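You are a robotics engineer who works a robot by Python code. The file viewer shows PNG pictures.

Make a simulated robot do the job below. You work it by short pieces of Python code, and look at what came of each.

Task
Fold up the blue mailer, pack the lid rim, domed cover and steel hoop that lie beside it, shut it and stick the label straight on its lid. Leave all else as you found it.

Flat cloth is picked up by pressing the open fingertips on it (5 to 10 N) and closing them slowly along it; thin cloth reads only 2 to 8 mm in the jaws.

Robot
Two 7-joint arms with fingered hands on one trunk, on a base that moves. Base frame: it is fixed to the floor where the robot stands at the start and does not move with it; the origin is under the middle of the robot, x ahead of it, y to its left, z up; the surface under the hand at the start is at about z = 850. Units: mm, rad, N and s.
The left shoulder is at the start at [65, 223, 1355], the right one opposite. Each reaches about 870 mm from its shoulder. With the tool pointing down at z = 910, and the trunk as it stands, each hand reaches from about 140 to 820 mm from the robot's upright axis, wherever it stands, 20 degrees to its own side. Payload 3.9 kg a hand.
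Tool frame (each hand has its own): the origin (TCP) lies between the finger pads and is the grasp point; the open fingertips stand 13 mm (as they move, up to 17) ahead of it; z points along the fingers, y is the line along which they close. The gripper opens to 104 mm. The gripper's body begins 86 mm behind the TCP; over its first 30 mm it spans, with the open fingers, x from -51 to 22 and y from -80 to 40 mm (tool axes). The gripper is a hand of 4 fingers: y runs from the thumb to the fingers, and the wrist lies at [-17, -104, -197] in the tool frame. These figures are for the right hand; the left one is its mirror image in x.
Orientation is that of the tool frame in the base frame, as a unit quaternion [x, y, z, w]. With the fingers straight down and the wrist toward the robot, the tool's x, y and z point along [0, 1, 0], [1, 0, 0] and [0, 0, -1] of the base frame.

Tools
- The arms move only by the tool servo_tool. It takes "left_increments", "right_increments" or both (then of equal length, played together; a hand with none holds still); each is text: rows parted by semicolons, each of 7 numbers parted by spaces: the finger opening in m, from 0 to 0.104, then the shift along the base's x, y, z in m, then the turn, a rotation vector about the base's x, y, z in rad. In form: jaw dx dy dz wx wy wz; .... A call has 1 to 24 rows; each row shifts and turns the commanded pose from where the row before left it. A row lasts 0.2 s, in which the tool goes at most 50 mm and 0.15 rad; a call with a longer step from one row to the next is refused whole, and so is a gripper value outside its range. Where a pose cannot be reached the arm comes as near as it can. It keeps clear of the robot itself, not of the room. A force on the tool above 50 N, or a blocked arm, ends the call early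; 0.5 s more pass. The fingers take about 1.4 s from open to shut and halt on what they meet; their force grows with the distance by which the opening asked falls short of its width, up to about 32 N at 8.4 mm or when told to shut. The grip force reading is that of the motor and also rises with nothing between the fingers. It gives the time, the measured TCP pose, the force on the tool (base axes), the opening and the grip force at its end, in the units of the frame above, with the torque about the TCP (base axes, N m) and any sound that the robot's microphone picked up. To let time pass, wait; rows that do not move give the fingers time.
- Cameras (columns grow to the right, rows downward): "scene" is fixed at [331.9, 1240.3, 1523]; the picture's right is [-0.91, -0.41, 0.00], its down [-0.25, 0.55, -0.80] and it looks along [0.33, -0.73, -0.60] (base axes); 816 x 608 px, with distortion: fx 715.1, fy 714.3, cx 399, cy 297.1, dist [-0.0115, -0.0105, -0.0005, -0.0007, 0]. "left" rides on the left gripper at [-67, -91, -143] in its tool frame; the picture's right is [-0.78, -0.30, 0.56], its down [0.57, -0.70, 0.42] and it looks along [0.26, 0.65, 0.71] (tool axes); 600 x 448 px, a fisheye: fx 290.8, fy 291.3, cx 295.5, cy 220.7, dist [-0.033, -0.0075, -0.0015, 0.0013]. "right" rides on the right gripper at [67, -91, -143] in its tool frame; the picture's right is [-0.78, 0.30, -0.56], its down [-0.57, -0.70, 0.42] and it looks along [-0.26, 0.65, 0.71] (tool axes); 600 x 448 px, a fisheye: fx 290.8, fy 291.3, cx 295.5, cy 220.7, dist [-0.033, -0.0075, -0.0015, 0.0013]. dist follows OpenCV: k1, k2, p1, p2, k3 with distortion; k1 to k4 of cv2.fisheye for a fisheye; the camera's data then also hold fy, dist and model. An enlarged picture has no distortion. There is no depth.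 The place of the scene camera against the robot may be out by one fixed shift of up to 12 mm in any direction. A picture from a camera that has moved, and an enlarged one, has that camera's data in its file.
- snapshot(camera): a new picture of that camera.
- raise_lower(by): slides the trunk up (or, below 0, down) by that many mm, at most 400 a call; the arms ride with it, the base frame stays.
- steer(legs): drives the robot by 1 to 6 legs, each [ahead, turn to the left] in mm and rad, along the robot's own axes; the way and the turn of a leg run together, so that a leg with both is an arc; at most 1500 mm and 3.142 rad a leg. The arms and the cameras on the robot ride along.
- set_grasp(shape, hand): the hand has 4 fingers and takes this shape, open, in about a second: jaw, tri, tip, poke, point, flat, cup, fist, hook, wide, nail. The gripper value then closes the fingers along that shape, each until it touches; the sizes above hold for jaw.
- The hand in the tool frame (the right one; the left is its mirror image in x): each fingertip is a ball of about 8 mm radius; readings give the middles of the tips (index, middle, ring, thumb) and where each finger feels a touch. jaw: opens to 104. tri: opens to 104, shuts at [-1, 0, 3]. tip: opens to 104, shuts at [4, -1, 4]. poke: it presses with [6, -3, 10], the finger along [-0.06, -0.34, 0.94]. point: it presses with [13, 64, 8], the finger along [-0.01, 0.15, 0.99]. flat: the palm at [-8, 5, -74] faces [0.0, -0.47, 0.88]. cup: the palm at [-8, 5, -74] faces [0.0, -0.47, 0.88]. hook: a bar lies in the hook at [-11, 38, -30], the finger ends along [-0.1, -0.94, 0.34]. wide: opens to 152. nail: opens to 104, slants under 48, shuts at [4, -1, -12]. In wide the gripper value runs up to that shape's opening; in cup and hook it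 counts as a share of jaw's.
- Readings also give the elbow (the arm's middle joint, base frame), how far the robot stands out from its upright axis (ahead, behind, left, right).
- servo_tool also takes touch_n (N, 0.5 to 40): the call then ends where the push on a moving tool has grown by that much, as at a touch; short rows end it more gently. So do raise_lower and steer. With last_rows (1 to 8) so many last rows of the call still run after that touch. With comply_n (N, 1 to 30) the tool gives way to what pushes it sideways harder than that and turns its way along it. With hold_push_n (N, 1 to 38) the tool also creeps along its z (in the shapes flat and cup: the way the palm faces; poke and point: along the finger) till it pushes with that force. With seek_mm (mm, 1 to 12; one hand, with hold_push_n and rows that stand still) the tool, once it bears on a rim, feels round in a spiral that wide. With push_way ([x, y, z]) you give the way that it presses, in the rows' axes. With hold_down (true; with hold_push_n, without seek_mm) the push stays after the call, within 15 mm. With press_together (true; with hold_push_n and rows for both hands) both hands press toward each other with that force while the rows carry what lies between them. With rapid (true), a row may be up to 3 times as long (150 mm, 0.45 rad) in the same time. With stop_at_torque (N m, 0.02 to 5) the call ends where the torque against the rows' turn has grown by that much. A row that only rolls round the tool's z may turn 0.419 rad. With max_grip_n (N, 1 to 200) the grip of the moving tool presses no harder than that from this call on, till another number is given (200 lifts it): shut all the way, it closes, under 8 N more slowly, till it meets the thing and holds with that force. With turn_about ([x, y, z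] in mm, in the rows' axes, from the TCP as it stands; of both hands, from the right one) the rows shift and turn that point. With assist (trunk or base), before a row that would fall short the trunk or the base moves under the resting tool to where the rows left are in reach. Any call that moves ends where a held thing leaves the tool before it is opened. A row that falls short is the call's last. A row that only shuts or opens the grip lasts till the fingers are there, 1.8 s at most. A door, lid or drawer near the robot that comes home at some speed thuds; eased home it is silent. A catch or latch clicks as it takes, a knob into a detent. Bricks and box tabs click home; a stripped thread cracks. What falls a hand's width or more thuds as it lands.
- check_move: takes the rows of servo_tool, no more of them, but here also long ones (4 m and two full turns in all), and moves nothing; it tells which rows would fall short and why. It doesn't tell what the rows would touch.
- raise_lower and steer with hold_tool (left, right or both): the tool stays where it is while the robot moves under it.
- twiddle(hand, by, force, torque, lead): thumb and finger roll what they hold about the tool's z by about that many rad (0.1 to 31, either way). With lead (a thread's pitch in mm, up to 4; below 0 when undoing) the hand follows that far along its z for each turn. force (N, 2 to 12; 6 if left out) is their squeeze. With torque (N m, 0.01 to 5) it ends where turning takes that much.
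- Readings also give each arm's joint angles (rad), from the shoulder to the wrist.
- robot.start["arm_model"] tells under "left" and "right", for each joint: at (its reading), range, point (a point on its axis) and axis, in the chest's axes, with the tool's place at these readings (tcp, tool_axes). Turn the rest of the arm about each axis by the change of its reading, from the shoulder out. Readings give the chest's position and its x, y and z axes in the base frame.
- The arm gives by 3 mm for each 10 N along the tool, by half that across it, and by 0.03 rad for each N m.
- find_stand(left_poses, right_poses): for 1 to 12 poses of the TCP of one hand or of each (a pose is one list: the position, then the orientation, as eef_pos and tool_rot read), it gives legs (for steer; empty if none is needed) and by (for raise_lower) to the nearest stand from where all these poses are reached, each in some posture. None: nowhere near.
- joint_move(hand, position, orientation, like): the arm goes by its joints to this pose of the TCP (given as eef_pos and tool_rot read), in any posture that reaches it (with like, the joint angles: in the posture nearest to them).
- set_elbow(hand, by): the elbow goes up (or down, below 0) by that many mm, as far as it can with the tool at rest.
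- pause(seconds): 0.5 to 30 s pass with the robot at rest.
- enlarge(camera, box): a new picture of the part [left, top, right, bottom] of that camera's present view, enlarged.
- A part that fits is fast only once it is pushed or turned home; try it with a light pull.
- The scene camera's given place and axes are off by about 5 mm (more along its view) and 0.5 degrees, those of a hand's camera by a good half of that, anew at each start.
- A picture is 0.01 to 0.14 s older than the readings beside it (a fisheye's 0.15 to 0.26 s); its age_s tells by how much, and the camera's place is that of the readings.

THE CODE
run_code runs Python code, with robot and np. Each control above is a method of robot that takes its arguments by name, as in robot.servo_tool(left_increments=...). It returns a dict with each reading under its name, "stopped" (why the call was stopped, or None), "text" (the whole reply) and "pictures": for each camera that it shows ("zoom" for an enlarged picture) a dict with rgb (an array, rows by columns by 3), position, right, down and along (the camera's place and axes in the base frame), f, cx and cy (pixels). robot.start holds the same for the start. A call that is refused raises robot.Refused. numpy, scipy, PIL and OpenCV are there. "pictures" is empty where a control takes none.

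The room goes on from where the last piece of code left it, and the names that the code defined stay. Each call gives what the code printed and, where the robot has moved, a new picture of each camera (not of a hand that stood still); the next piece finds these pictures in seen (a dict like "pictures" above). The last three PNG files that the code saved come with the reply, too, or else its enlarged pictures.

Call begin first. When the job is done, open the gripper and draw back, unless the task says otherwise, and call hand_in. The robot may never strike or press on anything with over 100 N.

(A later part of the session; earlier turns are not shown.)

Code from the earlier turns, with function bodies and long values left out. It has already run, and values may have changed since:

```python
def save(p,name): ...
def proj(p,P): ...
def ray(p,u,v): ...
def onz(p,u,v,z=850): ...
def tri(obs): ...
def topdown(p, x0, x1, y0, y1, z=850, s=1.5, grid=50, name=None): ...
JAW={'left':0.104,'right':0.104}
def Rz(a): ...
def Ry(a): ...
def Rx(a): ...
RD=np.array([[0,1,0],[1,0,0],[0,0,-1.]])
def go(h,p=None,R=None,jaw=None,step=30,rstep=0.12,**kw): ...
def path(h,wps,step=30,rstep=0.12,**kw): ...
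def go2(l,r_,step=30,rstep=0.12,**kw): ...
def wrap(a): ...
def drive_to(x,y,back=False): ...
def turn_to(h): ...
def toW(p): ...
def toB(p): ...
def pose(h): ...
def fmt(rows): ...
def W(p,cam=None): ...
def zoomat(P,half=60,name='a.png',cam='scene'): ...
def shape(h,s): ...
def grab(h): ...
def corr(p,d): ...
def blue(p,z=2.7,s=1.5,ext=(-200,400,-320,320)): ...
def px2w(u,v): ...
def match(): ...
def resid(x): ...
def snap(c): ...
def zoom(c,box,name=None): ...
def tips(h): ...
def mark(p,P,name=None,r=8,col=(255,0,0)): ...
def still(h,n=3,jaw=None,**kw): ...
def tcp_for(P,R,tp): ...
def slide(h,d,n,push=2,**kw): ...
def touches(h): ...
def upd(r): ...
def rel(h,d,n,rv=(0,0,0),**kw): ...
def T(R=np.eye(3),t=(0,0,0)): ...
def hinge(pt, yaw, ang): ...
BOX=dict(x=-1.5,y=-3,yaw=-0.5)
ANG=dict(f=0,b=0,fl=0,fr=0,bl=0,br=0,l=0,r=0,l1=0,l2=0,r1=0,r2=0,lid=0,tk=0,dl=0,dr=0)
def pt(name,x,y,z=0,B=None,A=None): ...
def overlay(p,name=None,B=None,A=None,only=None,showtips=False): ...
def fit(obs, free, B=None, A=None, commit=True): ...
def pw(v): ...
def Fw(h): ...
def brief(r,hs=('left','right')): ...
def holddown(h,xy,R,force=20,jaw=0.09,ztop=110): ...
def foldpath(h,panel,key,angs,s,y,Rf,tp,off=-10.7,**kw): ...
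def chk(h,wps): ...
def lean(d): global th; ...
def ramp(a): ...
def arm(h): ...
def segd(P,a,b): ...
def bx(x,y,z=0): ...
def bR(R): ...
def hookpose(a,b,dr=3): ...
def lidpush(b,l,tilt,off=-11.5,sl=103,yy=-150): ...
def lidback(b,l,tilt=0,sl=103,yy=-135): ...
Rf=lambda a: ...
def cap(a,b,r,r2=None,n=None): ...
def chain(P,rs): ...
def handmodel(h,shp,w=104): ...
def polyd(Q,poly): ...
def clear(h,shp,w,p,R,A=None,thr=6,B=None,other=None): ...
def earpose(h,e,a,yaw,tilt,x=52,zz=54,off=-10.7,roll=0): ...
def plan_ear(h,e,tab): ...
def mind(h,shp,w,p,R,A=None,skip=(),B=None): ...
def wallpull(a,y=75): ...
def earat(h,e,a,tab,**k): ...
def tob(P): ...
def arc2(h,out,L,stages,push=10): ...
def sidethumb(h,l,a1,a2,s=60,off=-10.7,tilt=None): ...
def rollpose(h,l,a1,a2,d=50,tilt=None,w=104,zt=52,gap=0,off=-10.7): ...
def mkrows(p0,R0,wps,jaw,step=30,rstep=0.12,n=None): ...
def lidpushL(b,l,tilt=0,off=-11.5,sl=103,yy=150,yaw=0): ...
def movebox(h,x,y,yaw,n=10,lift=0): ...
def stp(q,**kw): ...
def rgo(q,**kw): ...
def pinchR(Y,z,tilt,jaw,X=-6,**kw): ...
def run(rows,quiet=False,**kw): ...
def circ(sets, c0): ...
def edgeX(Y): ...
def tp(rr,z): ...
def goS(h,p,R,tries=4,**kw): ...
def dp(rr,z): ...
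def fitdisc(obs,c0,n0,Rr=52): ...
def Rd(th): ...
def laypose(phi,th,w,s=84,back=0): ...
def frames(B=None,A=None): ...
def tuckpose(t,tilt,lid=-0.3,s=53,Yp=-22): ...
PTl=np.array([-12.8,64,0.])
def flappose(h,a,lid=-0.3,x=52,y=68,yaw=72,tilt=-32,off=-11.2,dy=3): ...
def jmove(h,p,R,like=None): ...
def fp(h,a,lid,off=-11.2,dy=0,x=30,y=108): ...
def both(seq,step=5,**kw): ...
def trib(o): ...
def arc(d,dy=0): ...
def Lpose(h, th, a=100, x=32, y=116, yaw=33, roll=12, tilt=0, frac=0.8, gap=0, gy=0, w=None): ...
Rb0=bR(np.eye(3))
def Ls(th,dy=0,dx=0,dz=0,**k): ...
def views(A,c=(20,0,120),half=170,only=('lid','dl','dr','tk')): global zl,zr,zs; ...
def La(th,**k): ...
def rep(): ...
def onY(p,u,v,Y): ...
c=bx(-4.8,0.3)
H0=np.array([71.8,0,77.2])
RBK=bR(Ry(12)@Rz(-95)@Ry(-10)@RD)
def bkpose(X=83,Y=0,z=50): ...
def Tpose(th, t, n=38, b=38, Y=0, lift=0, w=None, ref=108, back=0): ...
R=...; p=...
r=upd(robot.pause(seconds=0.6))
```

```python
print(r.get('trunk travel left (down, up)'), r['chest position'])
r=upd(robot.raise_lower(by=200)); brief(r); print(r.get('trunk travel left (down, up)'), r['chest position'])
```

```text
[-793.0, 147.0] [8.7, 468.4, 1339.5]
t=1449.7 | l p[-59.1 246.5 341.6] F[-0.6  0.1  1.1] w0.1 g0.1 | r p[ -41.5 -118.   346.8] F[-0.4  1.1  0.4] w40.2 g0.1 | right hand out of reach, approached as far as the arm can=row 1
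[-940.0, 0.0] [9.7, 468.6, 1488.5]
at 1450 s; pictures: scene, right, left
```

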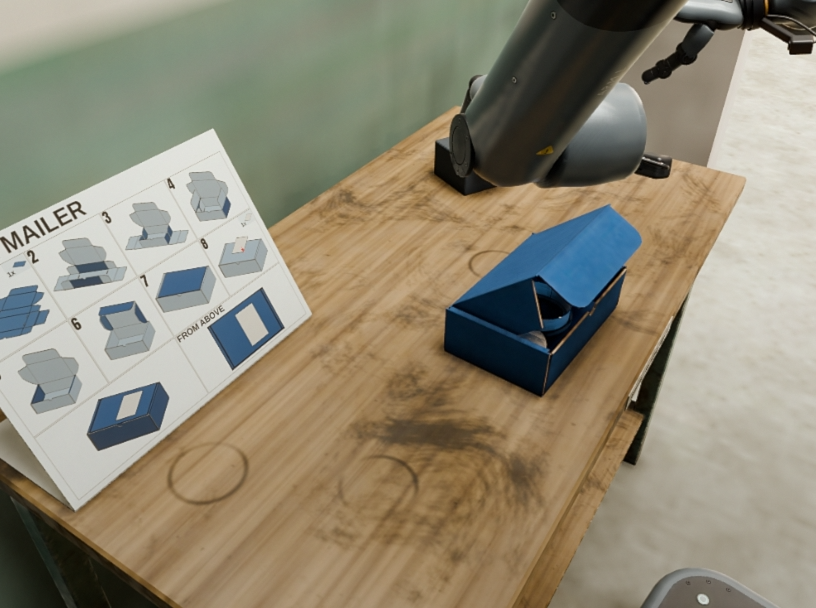

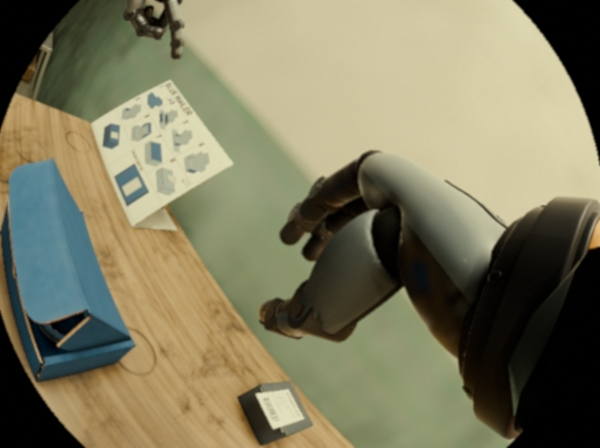

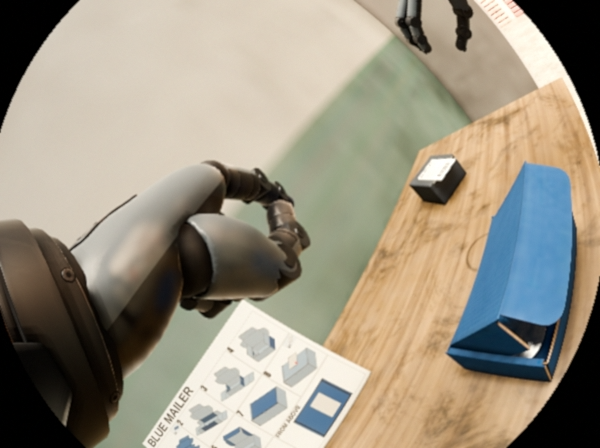

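```python
zs=zoomat(bx(0,0,80),125,'a.png'); overlay(zs,'a.png',only=['lid','dl','tk','f','l'])
r=jmove('left',[-40,230,380],Rz(-45)@Ry(-10)@RD,like=[0.3,0.7,-0.6,1.9,0.2,-1.2,0.6])
```

```text
t=1454.7 | l p[-40.9 228.9 379.2] F[-0.   0.1 -0.6] w0.1 g0.1
[-0.03, 0.707, 0.049, 2.272, 1.091, -1.304, -0.297] (array([-125.2,  337.1,  555.6]), array([-444.5,  403.1,  418.1]))
at 1455 s; pictures: scene, left, a.png
```

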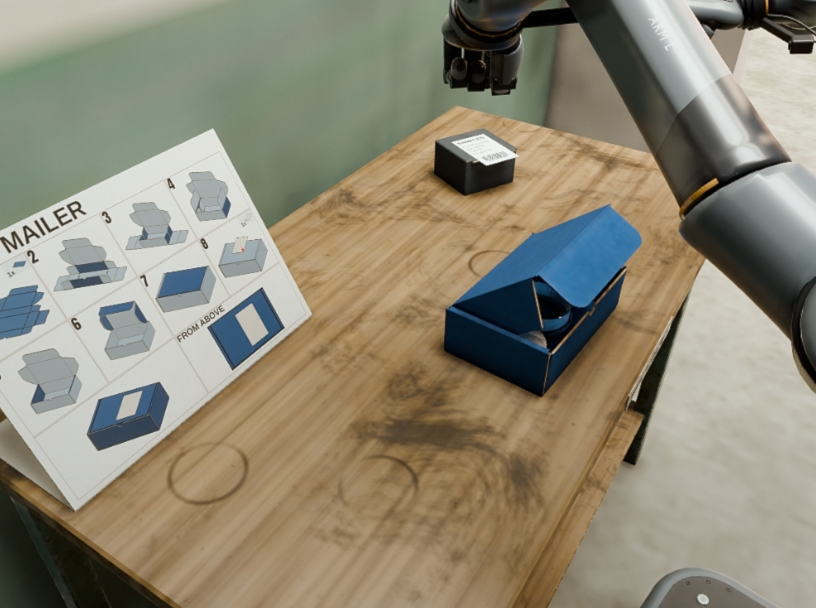

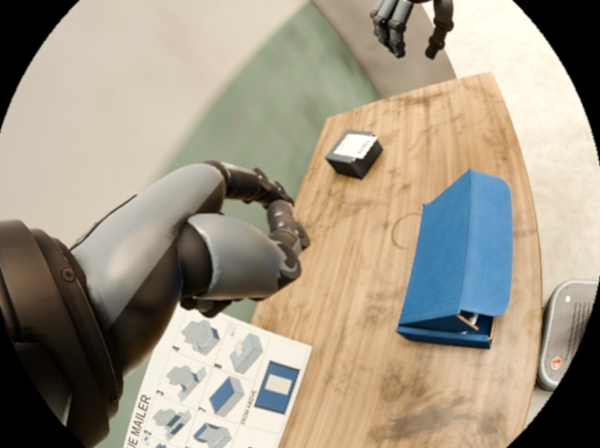

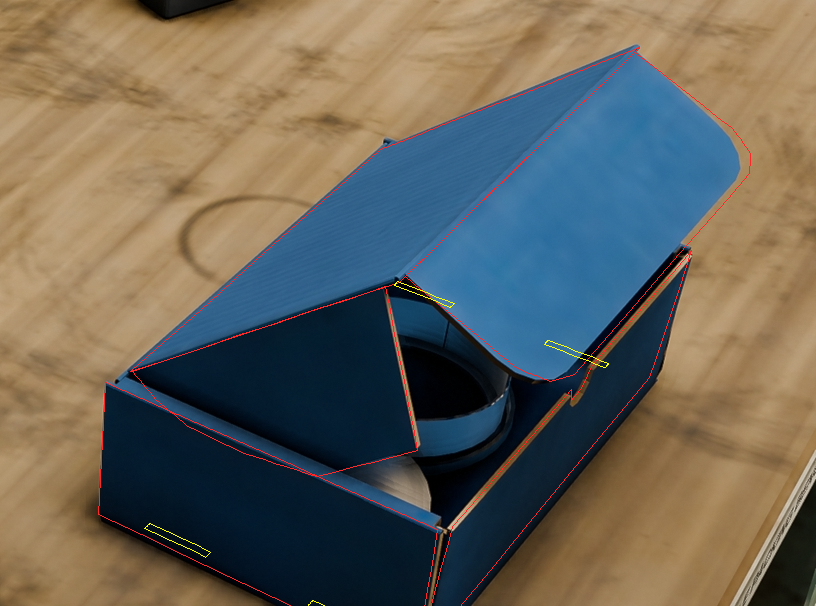

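```python
ANG['tk']=68
r=jmove('right',[-110,-60,400],Rz(5)@Ry(-13)@RD,like=[-0.1,0.8,0.1,2.1,0.3,-1.3,0.3])
r=upd(robot.raise_lower(by=-147)); brief(r); print(r.get('trunk travel left (down, up)'))
print(arm('left'),arm('right'))
chk('left',[bkpose(100,70,190),bkpose(100,0,130),bkpose(95,0,50),bkpose(80,0,50)])
chk('right',[Tpose(50,66,lift=40)[:2]]+[Tpose(*a)[:2] for a in[(50,66),(54,108),(63,108),(70,108)]])
```

```text
t=1456.9 | r p[-109.8  -60.3  399.2] F[ 0.4 -0.1  0.6] w40.2 g0.1
[0.326, 0.665, -1.007, 2.501, -0.173, -1.669, 1.129] (array([-253.4,  -89.8,  567.8]), array([-353.3, -387.9,  413.2]))
t=1459.2 | l p[-41.5 229.8 233.9] F[-0.8  0.3  1.2] w0.1 g0.0 | r p[-110.   -59.9  252.6] F[-0.7  0.4  0. ] w40.2 g0.1
[-793.0, 147.0]
(array([-126.2,  338.1,  410. ]), array([-441.8,  404.2,  271.6])) (array([-253.6,  -89.4,  421.2]), array([-354. , -380.9,  267.7]))
every row is in reach
left fingertips at the last pose, as now bent (base frame): [[576.0, 383.0, 899.0], [630.0, 449.0, 935.0], [650.0, 447.0, 935.0], [586.0, 419.0, 919.0]]
every row is in reach
right fingertips at the last pose, as now bent (base frame): [[470.0, 414.0, 973.0], [465.0, 394.0, 973.0], [459.0, 374.0, 975.0], [420.0, 415.0, 943.0]]
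at 1459 s; pictures: scene, right, left
```

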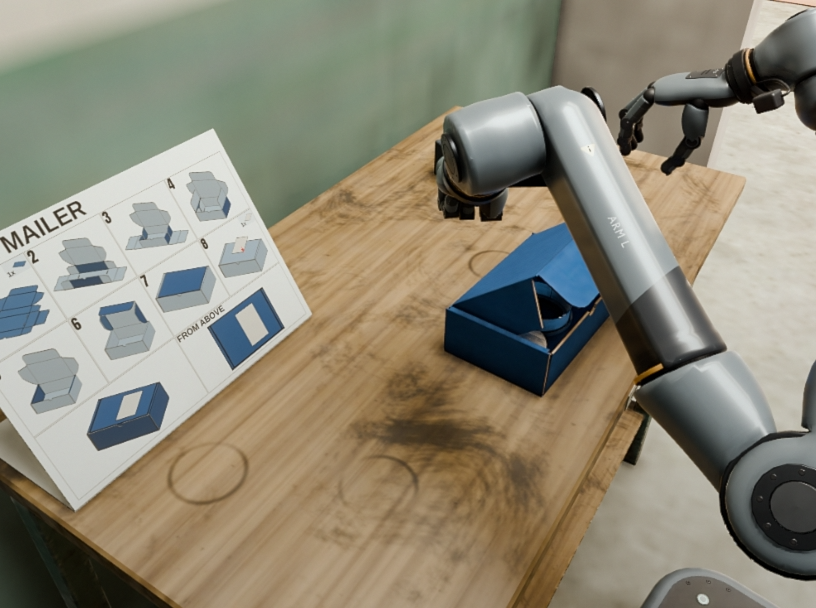

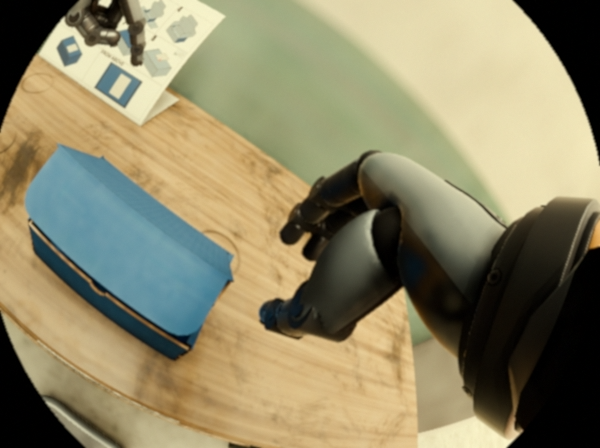

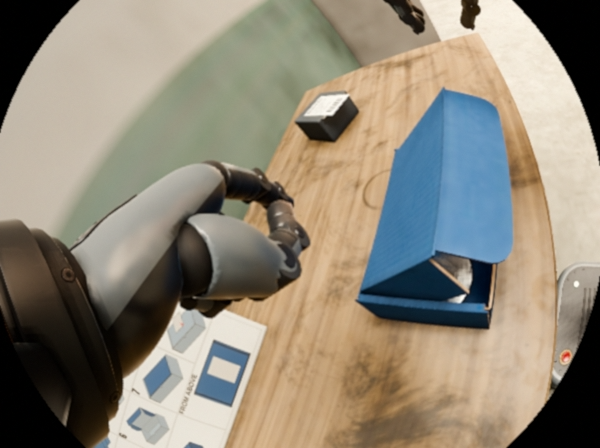

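```python
r=path('left',[bkpose(100,70,200),bkpose(100,0,140)],step=25)
print(arm('left'))
r=path('left',[bkpose(93,0,50)],step=15)
r=upd(robot.pause(seconds=0.6)); brief(r); rep(); print(arm('left'),r['left_joint angles'])
```

```text
t=1462.0 | l p[ 63.7 138.3 124. ] F[-0.2 -0.3  0.9] w0.1 g0.0
(array([116.4, 278.8, 289.5]), array([-231.7,  301.9,  327.5]))
t=1463.6 | l p[ 53.8 137.4  35.9] F[-1.1 -0.2 -0.4] w0.1 g0.1
t=1464.2 | l p[ 53.8 137.6  36.1] F[ 0.2 -0.   0.1] w0.1 g0.0 | r p[-108.9  -60.3  253.1] F[-0.1 -0.1 -0.1] w40.2 g0.0
left [array([91.,  2., 51.]), array([129.,  78.,  86.]), array([149.,  80.,  87.]), array([93., 40., 71.])] touch []
right [array([ -44., -112.,  255.]), array([ -44., -132.,  255.]), array([ -45., -152.,  259.]), array([-100., -120.,  243.])] touch []
(array([107.4, 277. , 202.3]), array([-226.1,  271.7,  321. ])) [0.785, 0.361, -0.372, 0.735, 1.459, -1.494, -1.419]
at 1464 s; pictures: scene, left
```

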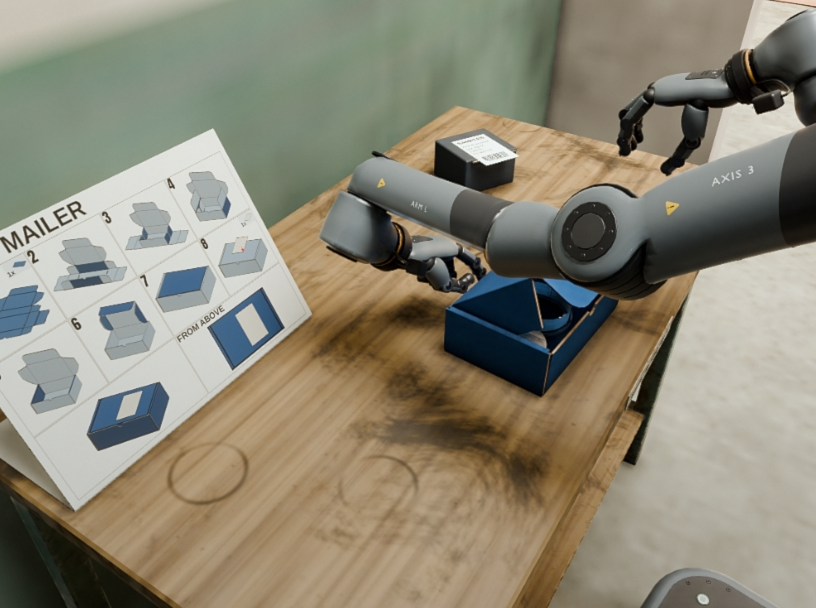

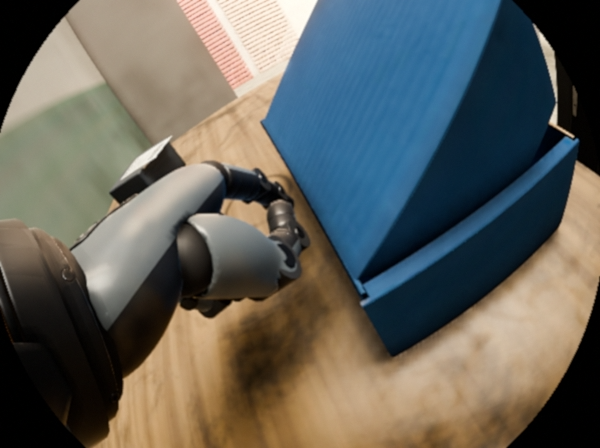

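```python
for X in(88,86.5,85,83.5,82,80.5):
    r=path('left',[bkpose(X,0,50)],step=3,quiet=True)
    t=touches('left'); print(X,tob(tips('left')[0]).round(1),t and [None if x is None else tob(x).round(1) for x in t])
    if t and any(x is not None for x in t): break
p,R,w,_,_=Tpose(50,64,lift=45)
r=go('right',p,R,jaw=0.0432,step=20)
p,R,w,_,_=Tpose(50,64,lift=8)
r=go('right',p,R,step=8)
r=upd(robot.pause(seconds=0.6)); brief(r); rep()
zs=zoomat(bx(-40,0,110),100,'a.png'); overlay(zs,'a.png',only=['lid','dl','tk','f','l'])
pr=snap('right'); overlay(pr,'b.png',only=['lid','tk','f'])
```

```text
88 [89.4 -0.1 50.7] None
86.5 [88.2  0.1 50.6] None
85 [85.4  1.4 48.4] None
83.5 [82.2  1.9 49.8] None
82 [82.8 -0.5 50. ] None
80.5 [80.7  2.2 50.4] [array([74. ,  1.7, 49.7]), None, None, None]
t=1470.2 | r p[-78.8  63.2 207.7] F[ 0.   0.5 -0.1] w42.1 g0.0
t=1471.6 | r p[-102.6   61.3  176.2] F[-0.9  0.9  0.2] w42.1 g0.1
t=1472.2 | l p[ 43.  137.3  35.3] F[1.2 0.5 0.2] w0.1 g0.0 touch I[27.1 74.  49.6] | r p[-102.3   61.4  176.4] F[-0.1  0.   0.1] w42.1 g0.1
left [array([80.,  1., 50.]), array([118.,  79.,  86.]), array([138.,  81.,  86.]), array([82., 40., 70.])] touch [array([74.,  1., 50.]), None, None, None]
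right [array([-26.,   9., 179.]), array([-26., -11., 179.]), array([-26., -32., 183.]), array([-84.,  -1., 167.])] touch []
at 1472 s; pictures: scene, right, left, a.png, b.png
```

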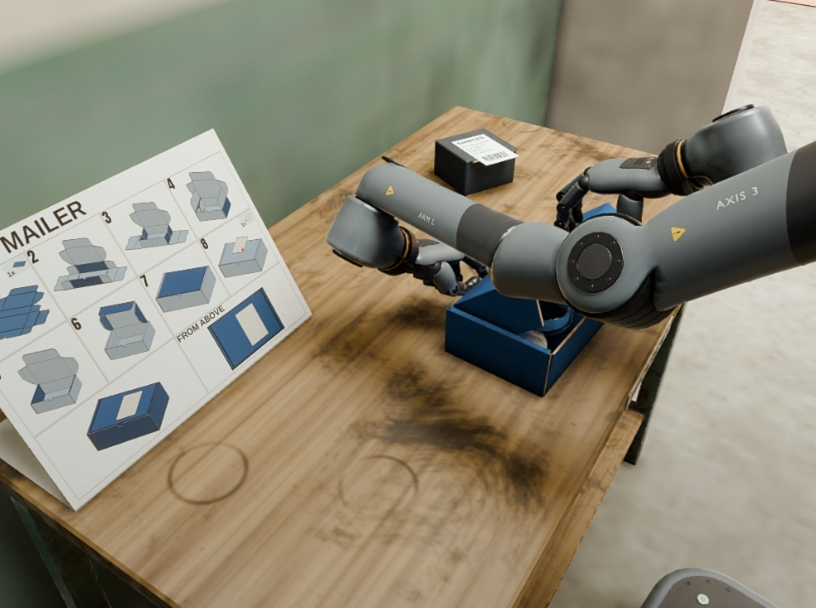

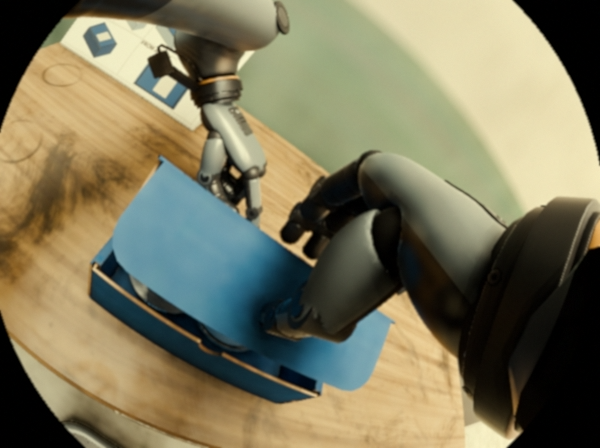

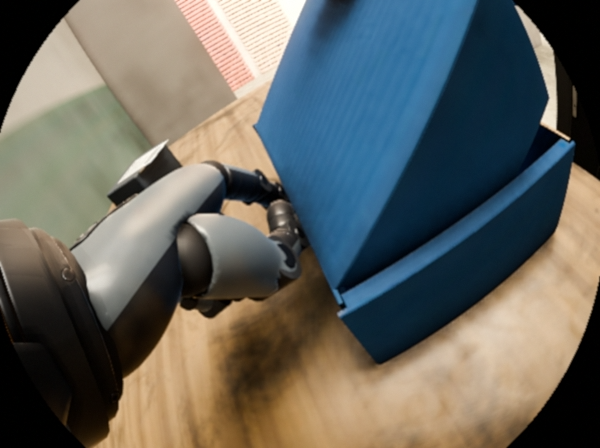

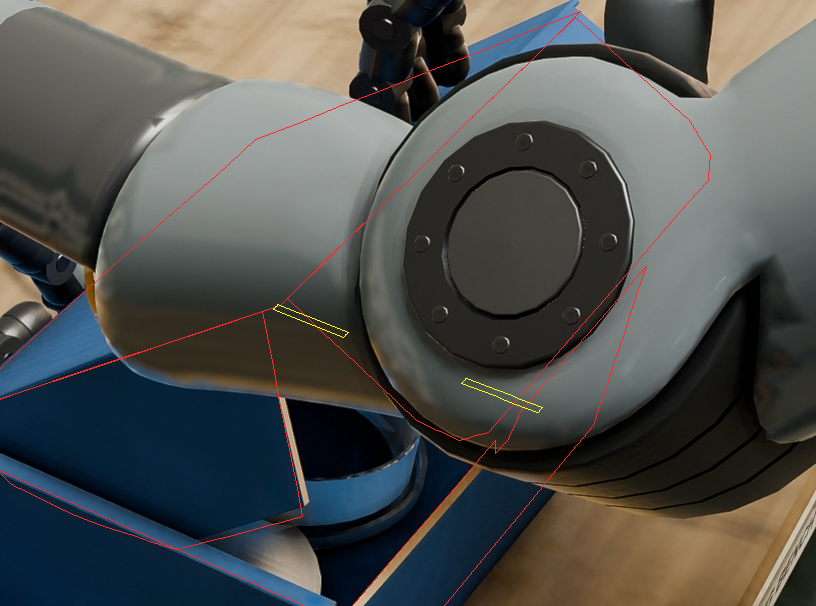

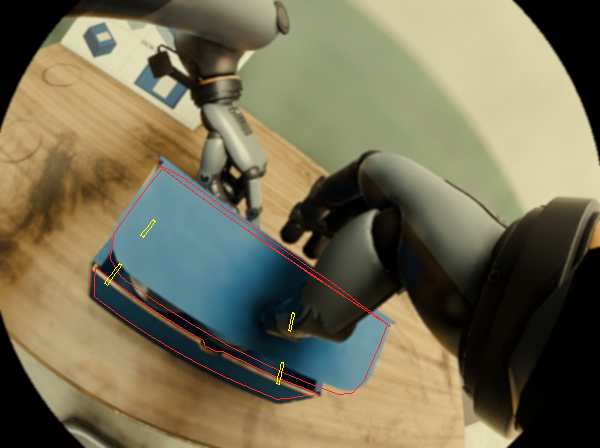

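```python
c=bx(-1.0,0); BOX['x'],BOX['y']=c[0],c[1]
for a in[(51,68),(52,80),(53,90),(54,100),(55,108)]:
    p,R,w,_,_=Tpose(*a)
    r=go('right',p,R,step=3)
    if r['stopped']: break
r=upd(robot.pause(seconds=0.6)); brief(r); rep()
A={'lid':55-3.2,'tk':108}
zs=zoomat(bx(-40,0,110),100,'a.png'); overlay(zs,'a.png',A=A,only=['lid','dl','tk','f','l'])
pr=snap('right'); 
zr=zoomat(bx(-70,0,110),150,'b.png',cam='right'); overlay(zr,'b.png',A=A,only=['lid','tk','f'])
```

```text
t=1473.3 | r p[-104.5   62.1  168.8] F[ 0.5 -0.2  1. ] w44.0 g0.1 touch M[-78.1  54.1 166.3]
t=1474.4 | r p[-102.8   61.2  159. ] F[-0.7  0.6  2.3] w44.9 g0.0 touch M[-75.3  52.4 155.1] T[-126.9   58.6  142.4]
t=1475.3 | r p[-97.8  61.7 154.4] F[-1.8 -0.7  2.1] w43.9 g0.1 touch I[-73.4  73.2 153. ] T[-121.6   59.6  138.3]
t=1476.4 | r p[-94.1  62.9 144.9] F[-3.6 -0.5  2.7] w43.8 g0.1 touch I[-69.9  74.5 145.6] M[-66.3  56.3 143.3] T[-116.5   61.3  130. ]
t=1477.3 | r p[-88.8  60.9 143.9] F[-3.9 -0.5  2.1] w42.7 g0.1 touch I[-64.7  72.4 143.6] M[-62.6  52.3 142.4] T[-111.3   59.2  128.9]
t=1477.9 | l p[ 41.6 135.2  35.9] F[ 1.9  0.3 -0.1] w95.8 g0.1 touch I[25.5 71.4 49.3] | r p[-88.5  60.8 143.6] F[-3.  -0.1  1.9] w43.2 g0.0 touch I[-64.6  71.4 142.2] M[-62.5  51.3 143.7] T[-109.5   58.4  128.9]
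left [array([79.,  2., 51.]), array([118.,  77.,  86.]), array([138.,  79.,  87.]), array([82., 38., 71.])] touch [array([74., -1., 49.]), None, None, None]
right [array([-13.,   8., 150.]), array([-12., -13., 149.]), array([-12., -33., 152.]), array([-69.,  -3., 131.])] touch [array([-16.,   7., 142.]), array([-16., -13., 144.]), None, array([-62.,  -2., 129.])]
at 1478 s; pictures: scene, right, left, a.png, b.png
```

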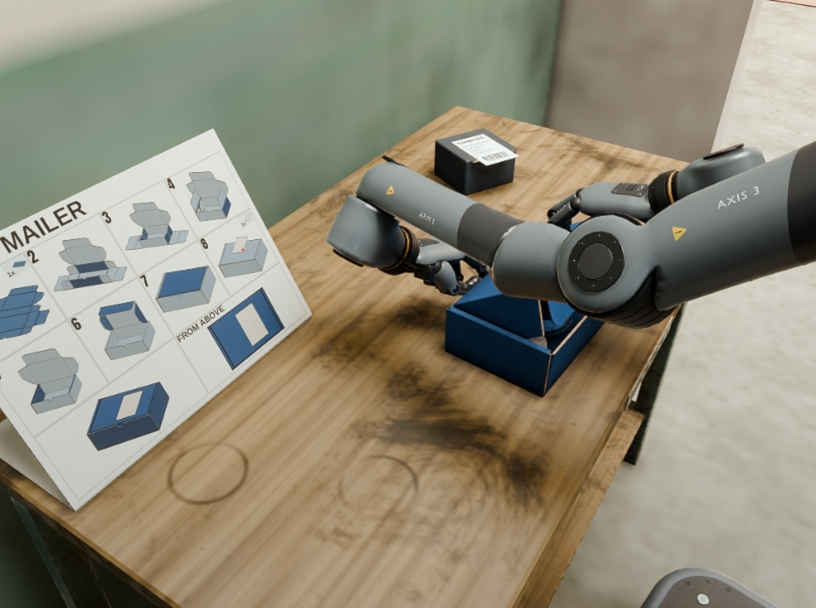

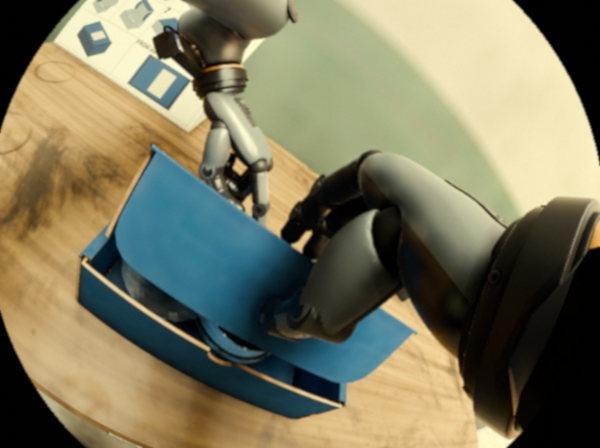

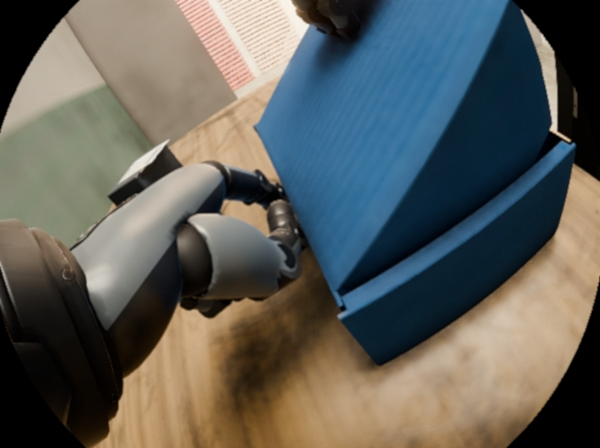

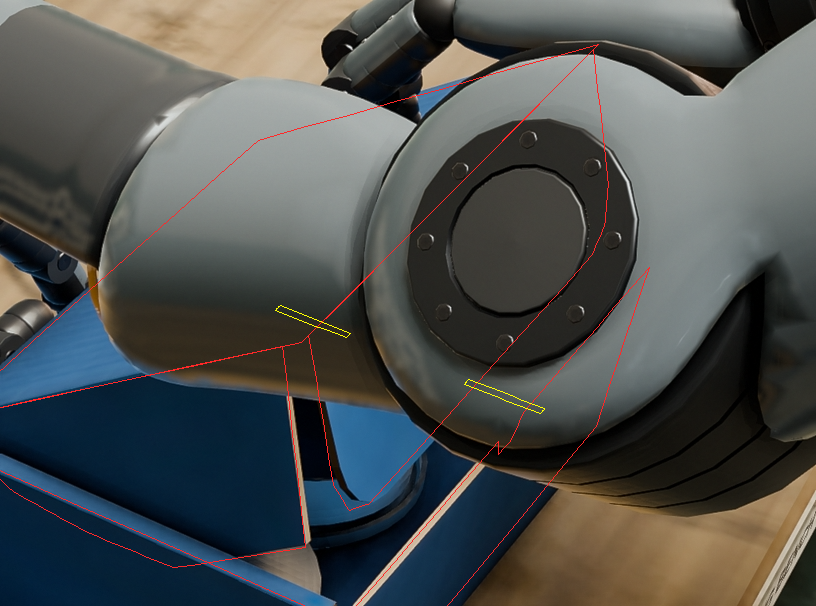

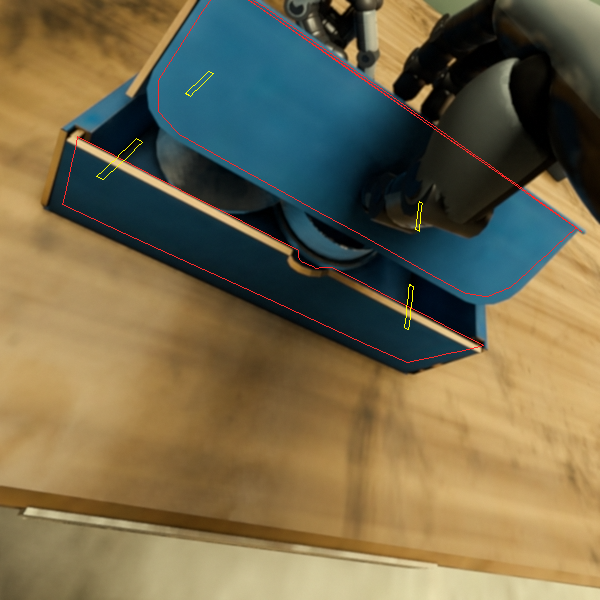

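```python
for a in[55,58,61]:
    p,R,w,_,_=Tpose(a,108,back=-3)
    r=go('right',p,R,step=3)
    if r['stopped']: break
r=upd(robot.pause(seconds=0.6)); brief(r); rep()
A={'lid':61-3.2,'tk':108}
zs=zoomat(bx(-70,80,90),60,'a.png'); overlay(zs,'a.png',A=A,only=['lid','dl','tk','f','l'])
zr=zoomat(bx(-70,0,110),150,'b.png',cam='right'); overlay(zr,'b.png',A=A,only=['lid','tk','f'])
```

```text
t=1478.5 | r p[-87.1  62.9 140.5] F[-3.3 -2.4  3.3] w42.6 g0.1 touch I[-63.3  73.7 140.7] M[-61.2  53.1 140.1] T[-108.5   60.2  126.3]
t=1479.6 | r p[-91.1  62.4 136.1] F[-2.5 -2.8  2.4] w43.3 g0.1 touch I[-66.2  73.  137.1] M[-64.3  53.5 137.7] T[-112.    60.1  121.1]
t=1480.7 | r p[-93.8  63.2 127.6] F[-3.7 -1.8  3.3] w42.9 g0.0 touch I[-69.1  74.5 128.7] M[-66.6  53.7 127.9] T[-114.2   61.9  111.3]
t=1481.3 | l p[ 41.6 135.2  35.8] F[ 2.3  0.9 -0.2] w0.0 g0.1 touch I[26.2 70.3 50. ] | r p[-93.8  63.2 127.4] F[-3.2 -2.1  3.1] w43.4 g0.1 touch I[-70.7  74.6 128.9] M[-64.8  53.6 127.4] T[-113.5   61.9  110.8]
left [array([80.,  0., 51.]), array([118.,  77.,  86.]), array([138.,  79.,  86.]), array([82., 38., 70.])] touch [array([74., -2., 50.]), None, None, None]
right [array([-18.,  11., 135.]), array([-18., -10., 136.]), array([-18., -30., 139.]), array([-73.,   2., 112.])] touch [array([-22.,  10., 129.]), array([-18., -11., 127.]), None, array([-66.,   1., 111.])]
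at 1481 s; pictures: scene, right, left, a.png, b.png
```

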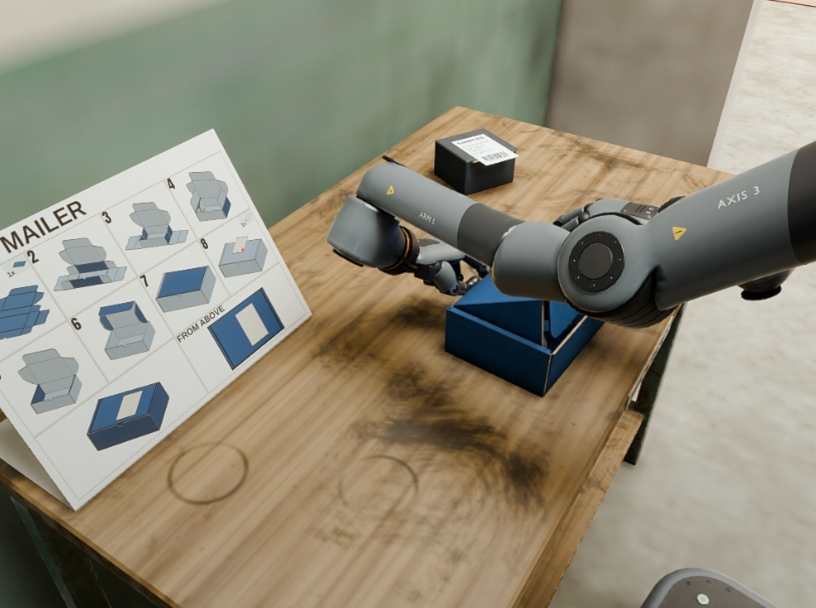

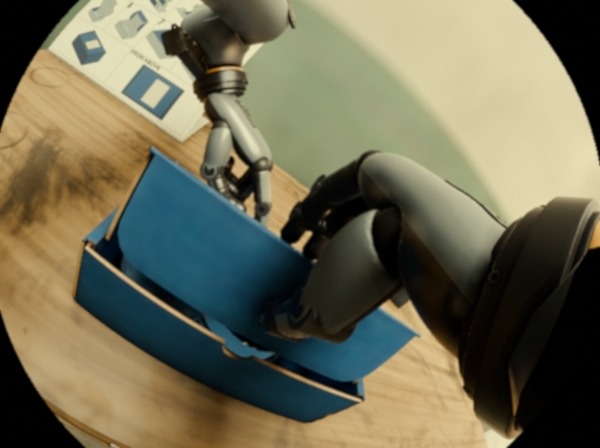

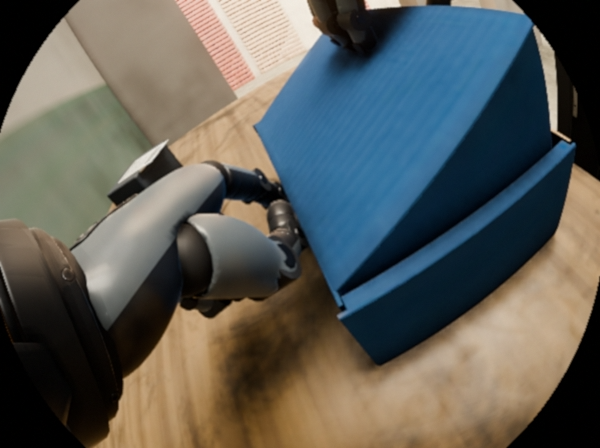

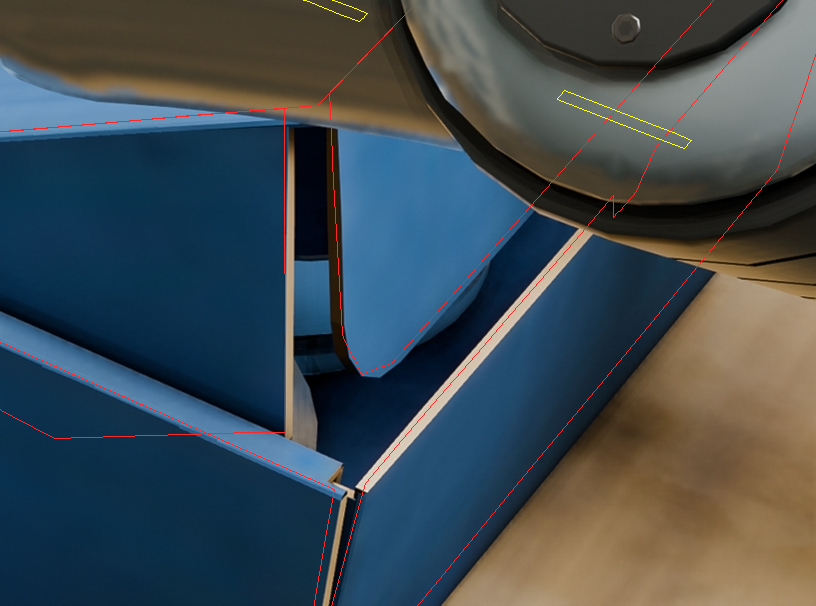

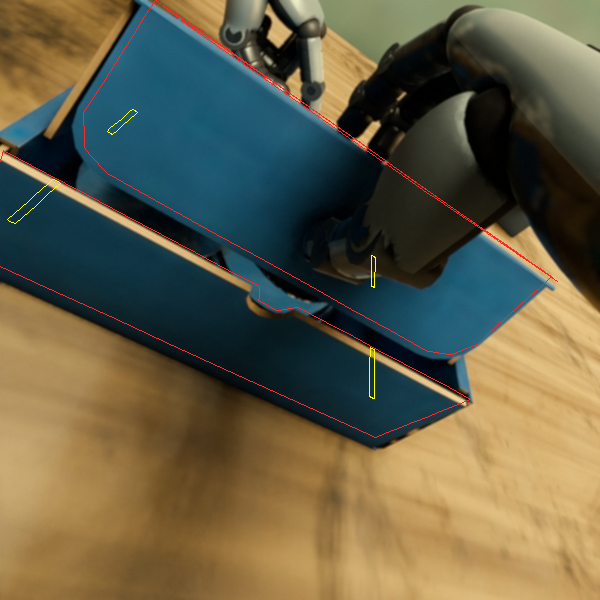

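```python
for a in[64,67,71]:
    p,R,w,_,_=Tpose(a,108,back=-3 if a<68 else -1.5)
    r=go('right',p,R,step=3)
    if r['stopped'] or abs(Fw('right')[2])>12: break
r=upd(robot.pause(seconds=0.6)); brief(r); rep()
A={'lid':71-3.2,'tk':106}
zs=zoomat(bx(-70,80,90),60,'a.png'); overlay(zs,'a.png',A=A,only=['lid','dl','tk','f','l'])
zr=zoomat(bx(-70,0,110),150,'b.png',cam='right'); overlay(zr,'b.png',A=A,only=['lid','tk','f'])
```

```text
t=1482.2 | r p[-96.1  62.3 121. ] F[-3.1  0.2  2.4] w41.4 g0.0 touch I[-72.2  73.7 123.3] M[-69.9  53.4 124.7] T[-114.1   60.5  103.7]
t=1483.2 | r p[-98.5  60.5 115.8] F[-2.3 -0.1  2.5] w43.2 g0.0 touch I[-74.7  71.6 120.9] M[-71.   50.5 120. ] T[-115.8   60.3   98. ]
t=1484.1 | r p[-101.5   61.2  107.4] F[-3.1  0.3  2. ] w42.5 g0.1 touch I[-78.7  72.9 114.4] M[-75.5  53.1 113.8] T[-118.6   59.1   88. ]
t=1484.7 | l p[ 41.7 135.6  35.6] F[ 2.2  0.5 -0.1] w0.1 g0.0 touch I[24.5 71.5 48.9] | r p[-101.5   61.3  107.4] F[-2.5  0.3  1.8] w43.3 g0.0 touch I[-77.7  72.7 114.4] M[-76.3  52.6 114.3] T[-117.9   59.2   87.8]
left [array([80.,  0., 50.]), array([118.,  78.,  86.]), array([138.,  80.,  86.]), array([82., 39., 70.])] touch [array([73., -1., 49.]), None, None, None]
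right [array([-27.,   9., 119.]), array([-27., -11., 120.]), array([-28., -32., 123.]), array([-77.,  -1.,  89.])] touch [array([-29.,   9., 114.]), array([-29., -11., 114.]), None, array([-70.,  -1.,  88.])]
at 1485 s; pictures: scene, right, a.png, b.png
```

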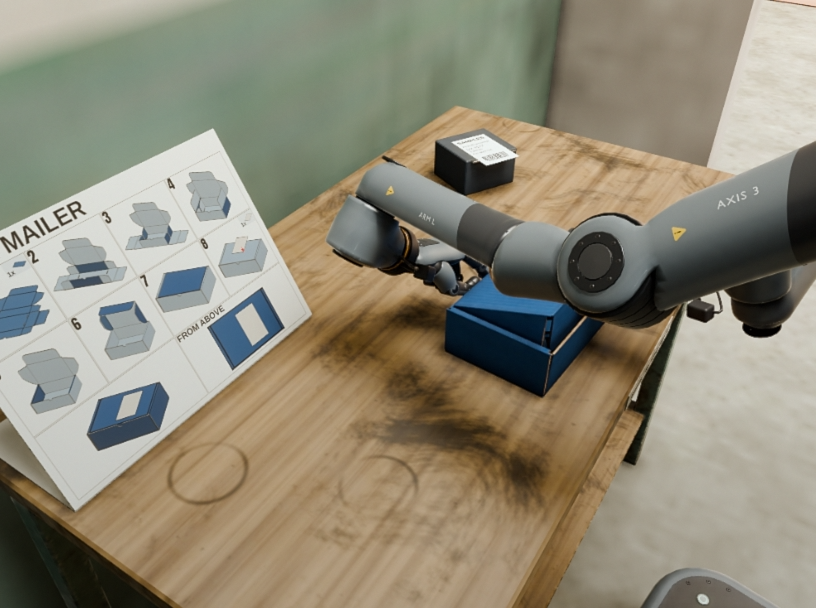

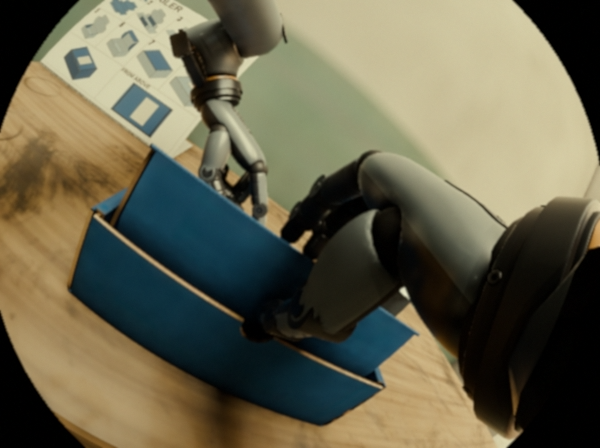

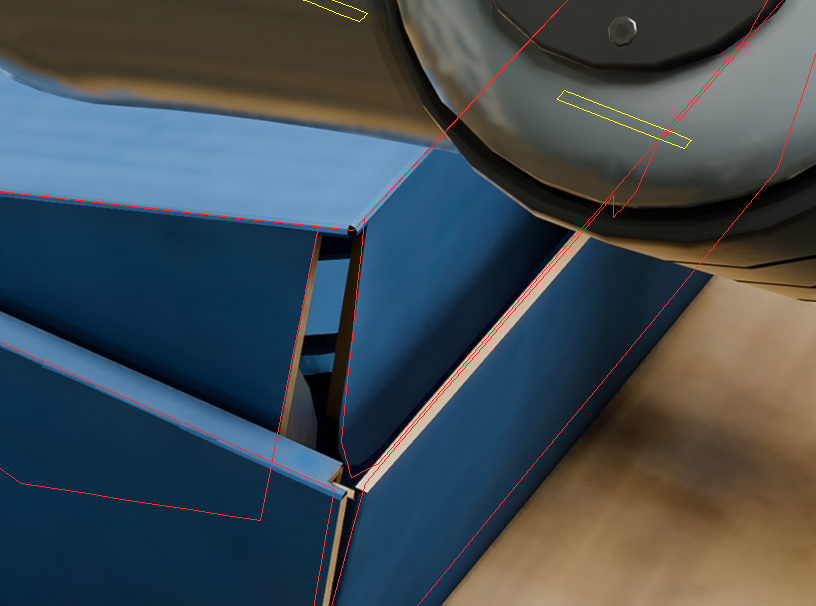

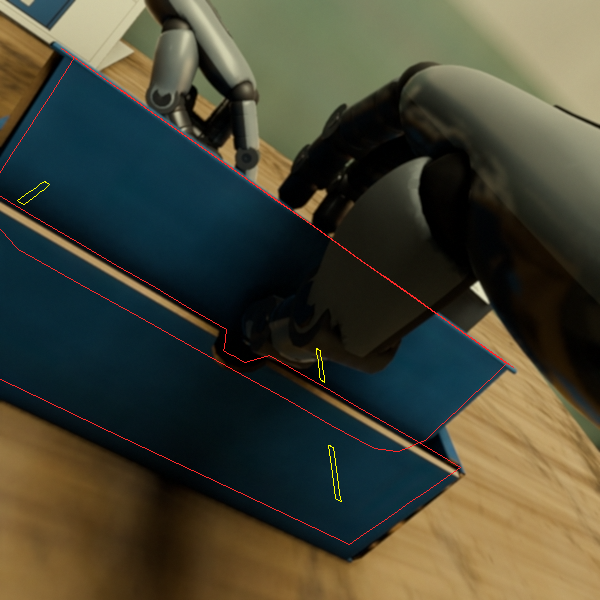

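```python
p,R=pose('right')
u=Rb0@np.array([-np.sin(np.radians(71)),0,np.cos(np.radians(71))])
r=goS('right',p+u*27,R,step=3)
rep()
p1,R1=pose('right')
Fi=tob(p1+R1@np.array([0,29.6,3.5]))
def arcp(d):
    P=H0+Ry(-d)@(Fi-H0); return tcp_for(bx(*P),R1,np.array([0,29.6,3.5])),R1
print(Fi)
for d in(4,8,12,15):
    r=go('right',*arcp(d),step=3)
    if r['stopped'] or abs(Fw('right')[2])>12: break
r=upd(robot.pause(seconds=0.6)); brief(r); rep()
A={'lid':86-3.2,'tk':90}
zs=zoomat(bx(-70,80,90),60,'a.png'); overlay(zs,'a.png',A=A,only=['lid','dl','tk','f','l'])
```

```text
t=1486.9 | r p[-125.5   58.7  117.5] F[ 0.2  0.5 -0.1] w43.4 g0.0 touch I[-101.3   70.1  124. ]
left [array([80.,  0., 50.]), array([118.,  78.,  86.]), array([138.,  80.,  86.]), array([82., 39., 70.])] touch [array([74.,  1., 51.]), None, None, None]
right [array([-51.,   8., 129.]), array([-50., -12., 131.]), array([-53., -32., 133.]), array([-102.,   -1.,   99.])] touch [array([-53.,   9., 124.]), None, None, None]
[-51.3  -0.6 131.1]
t=1488.2 | r p[-127.9   59.3  108.3] F[0.4 0.4 2. ] w42.9 g0.0 touch I[-104.3   70.3  115.1] M[-100.4   52.   114.6]
t=1489.5 | r p[-133.1   58.    99.1] F[1.4 0.8 1.8] w43.1 g0.0 touch I[-109.3   68.9  104.8] M[-103.7   51.3  104.2]
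t=1490.5 | r p[-133.7   57.7   91.3] F[0.4 0.  1.6] w43.8 g0.0 touch M[-103.6   50.7   97.1]
t=1491.4 | r p[-134.3   57.6   84.7] F[-0.  -0.9  1.6] w43.6 g0.1 touch M[-103.9   49.9   90.4]
t=1492.0 | l p[ 41.6 135.3  35.7] F[ 0.9 -0.   0.4] w0.0 g0.1 touch I[25.2 73.1 49.7] | r p[-134.4   57.6   84.7] F[ 0.1 -0.4  1.7] w43.0 g0.0 touch M[-103.2   50.9   89.4]
left [array([79.,  0., 51.]), array([118.,  77.,  86.]), array([138.,  79.,  86.]), array([82., 38., 70.])] touch [array([74.,  1., 50.]), None, None, None]
right [array([-60.,   8.,  98.]), array([-61., -12.,  98.]), array([-62., -32., 101.]), array([-111.,   -1.,   66.])] touch [None, array([-56., -10.,  89.]), None, None]
at 1492 s; pictures: scene, right, a.png
```

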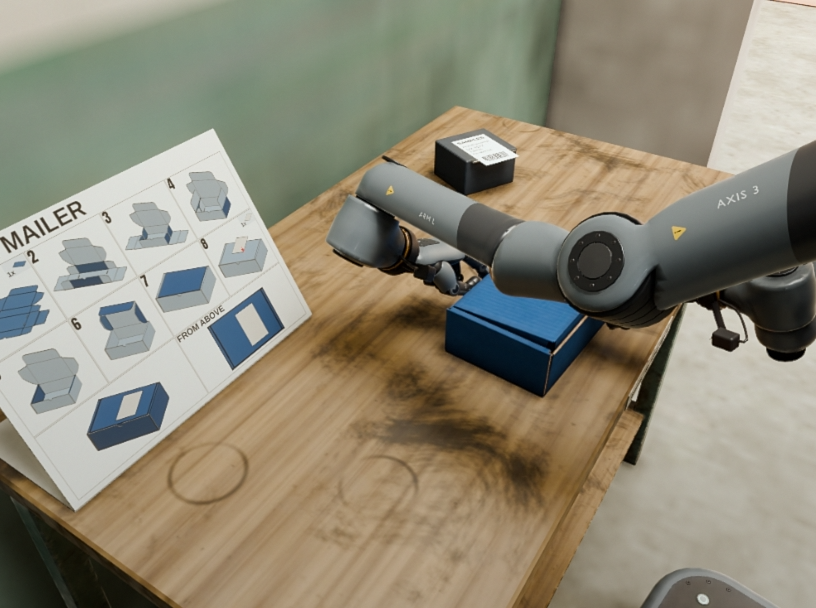

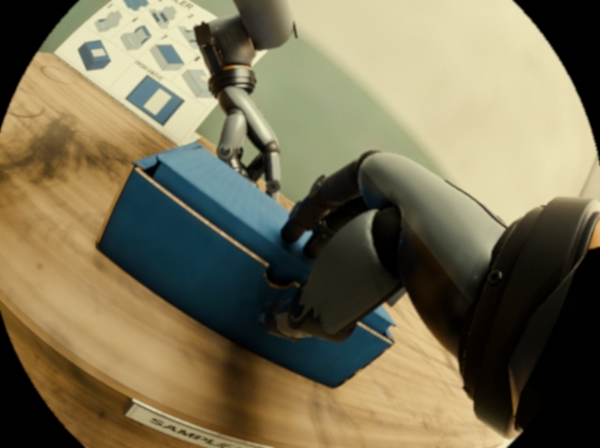

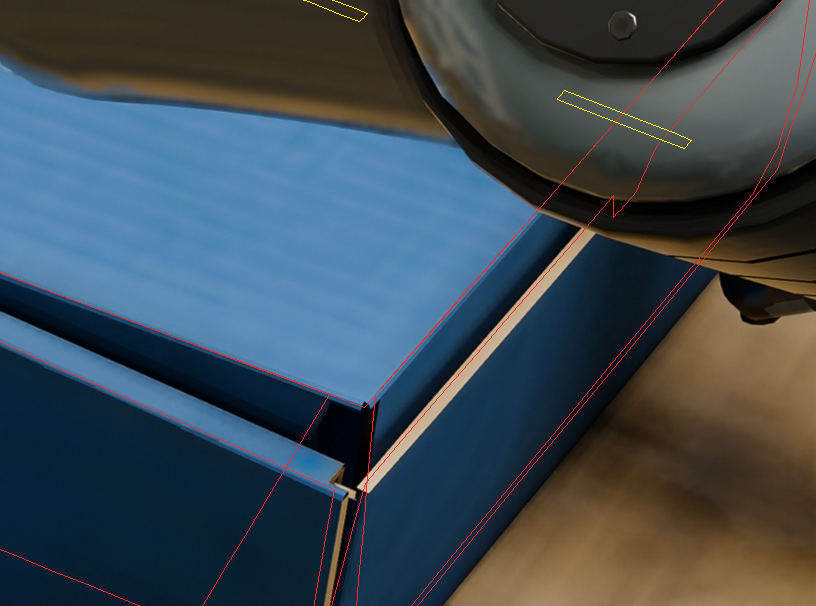

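```python
for k in range(8):
    p,R=pose('right')
    r=go('right',p+[0,0,-2.5],R,step=2.5)
    if r['stopped'] or abs(Fw('right')[2])>7: break
r=upd(robot.pause(seconds=0.6)); brief(r); rep()
A={'lid':90-3.2,'tk':90}
zs=zoomat(bx(-70,80,90),60,'a.png'); overlay(zs,'a.png',A=A,only=['lid','l'])
```

```text
t=1492.7 | r p[-136.4   58.    81.4] F[-0.1  0.3  1.4] w43.4 g0.0 touch M[-104.7   51.5   85.7]
t=1493.2 | r p[-135.    59.3   80. ] F[-0.2 -0.1  0.7] w43.7 g0.1 touch M[-104.7   52.9   86. ]
t=1493.7 | r p[-135.1   58.1   75.5] F[-0.5  0.7  1.1] w43.4 g0.1 touch M[-103.9   51.6   80.4]
t=1494.4 | r p[-135.9   57.6   72.2] F[-0.3 -0.5  0.8] w42.3 g0.1 touch M[-106.    50.2   76.1]
t=1494.9 | r p[-136.1   58.9   71.6] F[ 0.9 -0.1  1.2] w43.3 g0.1 touch M[-105.1   52.7   76.9]
t=1495.5 | r p[-135.9   57.6   68.9] F[-0.1 -0.1  2. ] w43.3 g0.1 touch M[-104.4   50.3   74.2]
t=1496.1 | r p[-138.    59.    68.7] F[-1.5 -0.7  6.3] w43.2 g0.0 touch M[-106.2   51.7   74. ]
t=1496.8 | r p[-136.4   58.2   68.4] F[-1.4 -0.8  8.6] w43.9 g0.0 touch M[-104.6   51.4   75.6]
t=1497.4 | l p[ 41.3 135.2  35.9] F[ 1.9  0.6 -0.3] w0.0 g0.0 touch I[25.8 70.4 49.1] | r p[-136.2   58.2   68.6] F[-1.6 -1.7  8.7] w43.9 g0.1 touch M[-105.    50.8   74.8]
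left [array([80.,  0., 51.]), array([117.,  77.,  86.]), array([137.,  79.,  87.]), array([82., 38., 70.])] touch [array([74., -2., 49.]), None, None, None]
right [array([-62.,   8.,  83.]), array([-62., -11.,  83.]), array([-64., -32.,  85.]), array([-112.,   -1.,   49.])] touch [None, array([-58., -10.,  75.]), None, None]
at 1497 s; pictures: scene, right, a.png
```

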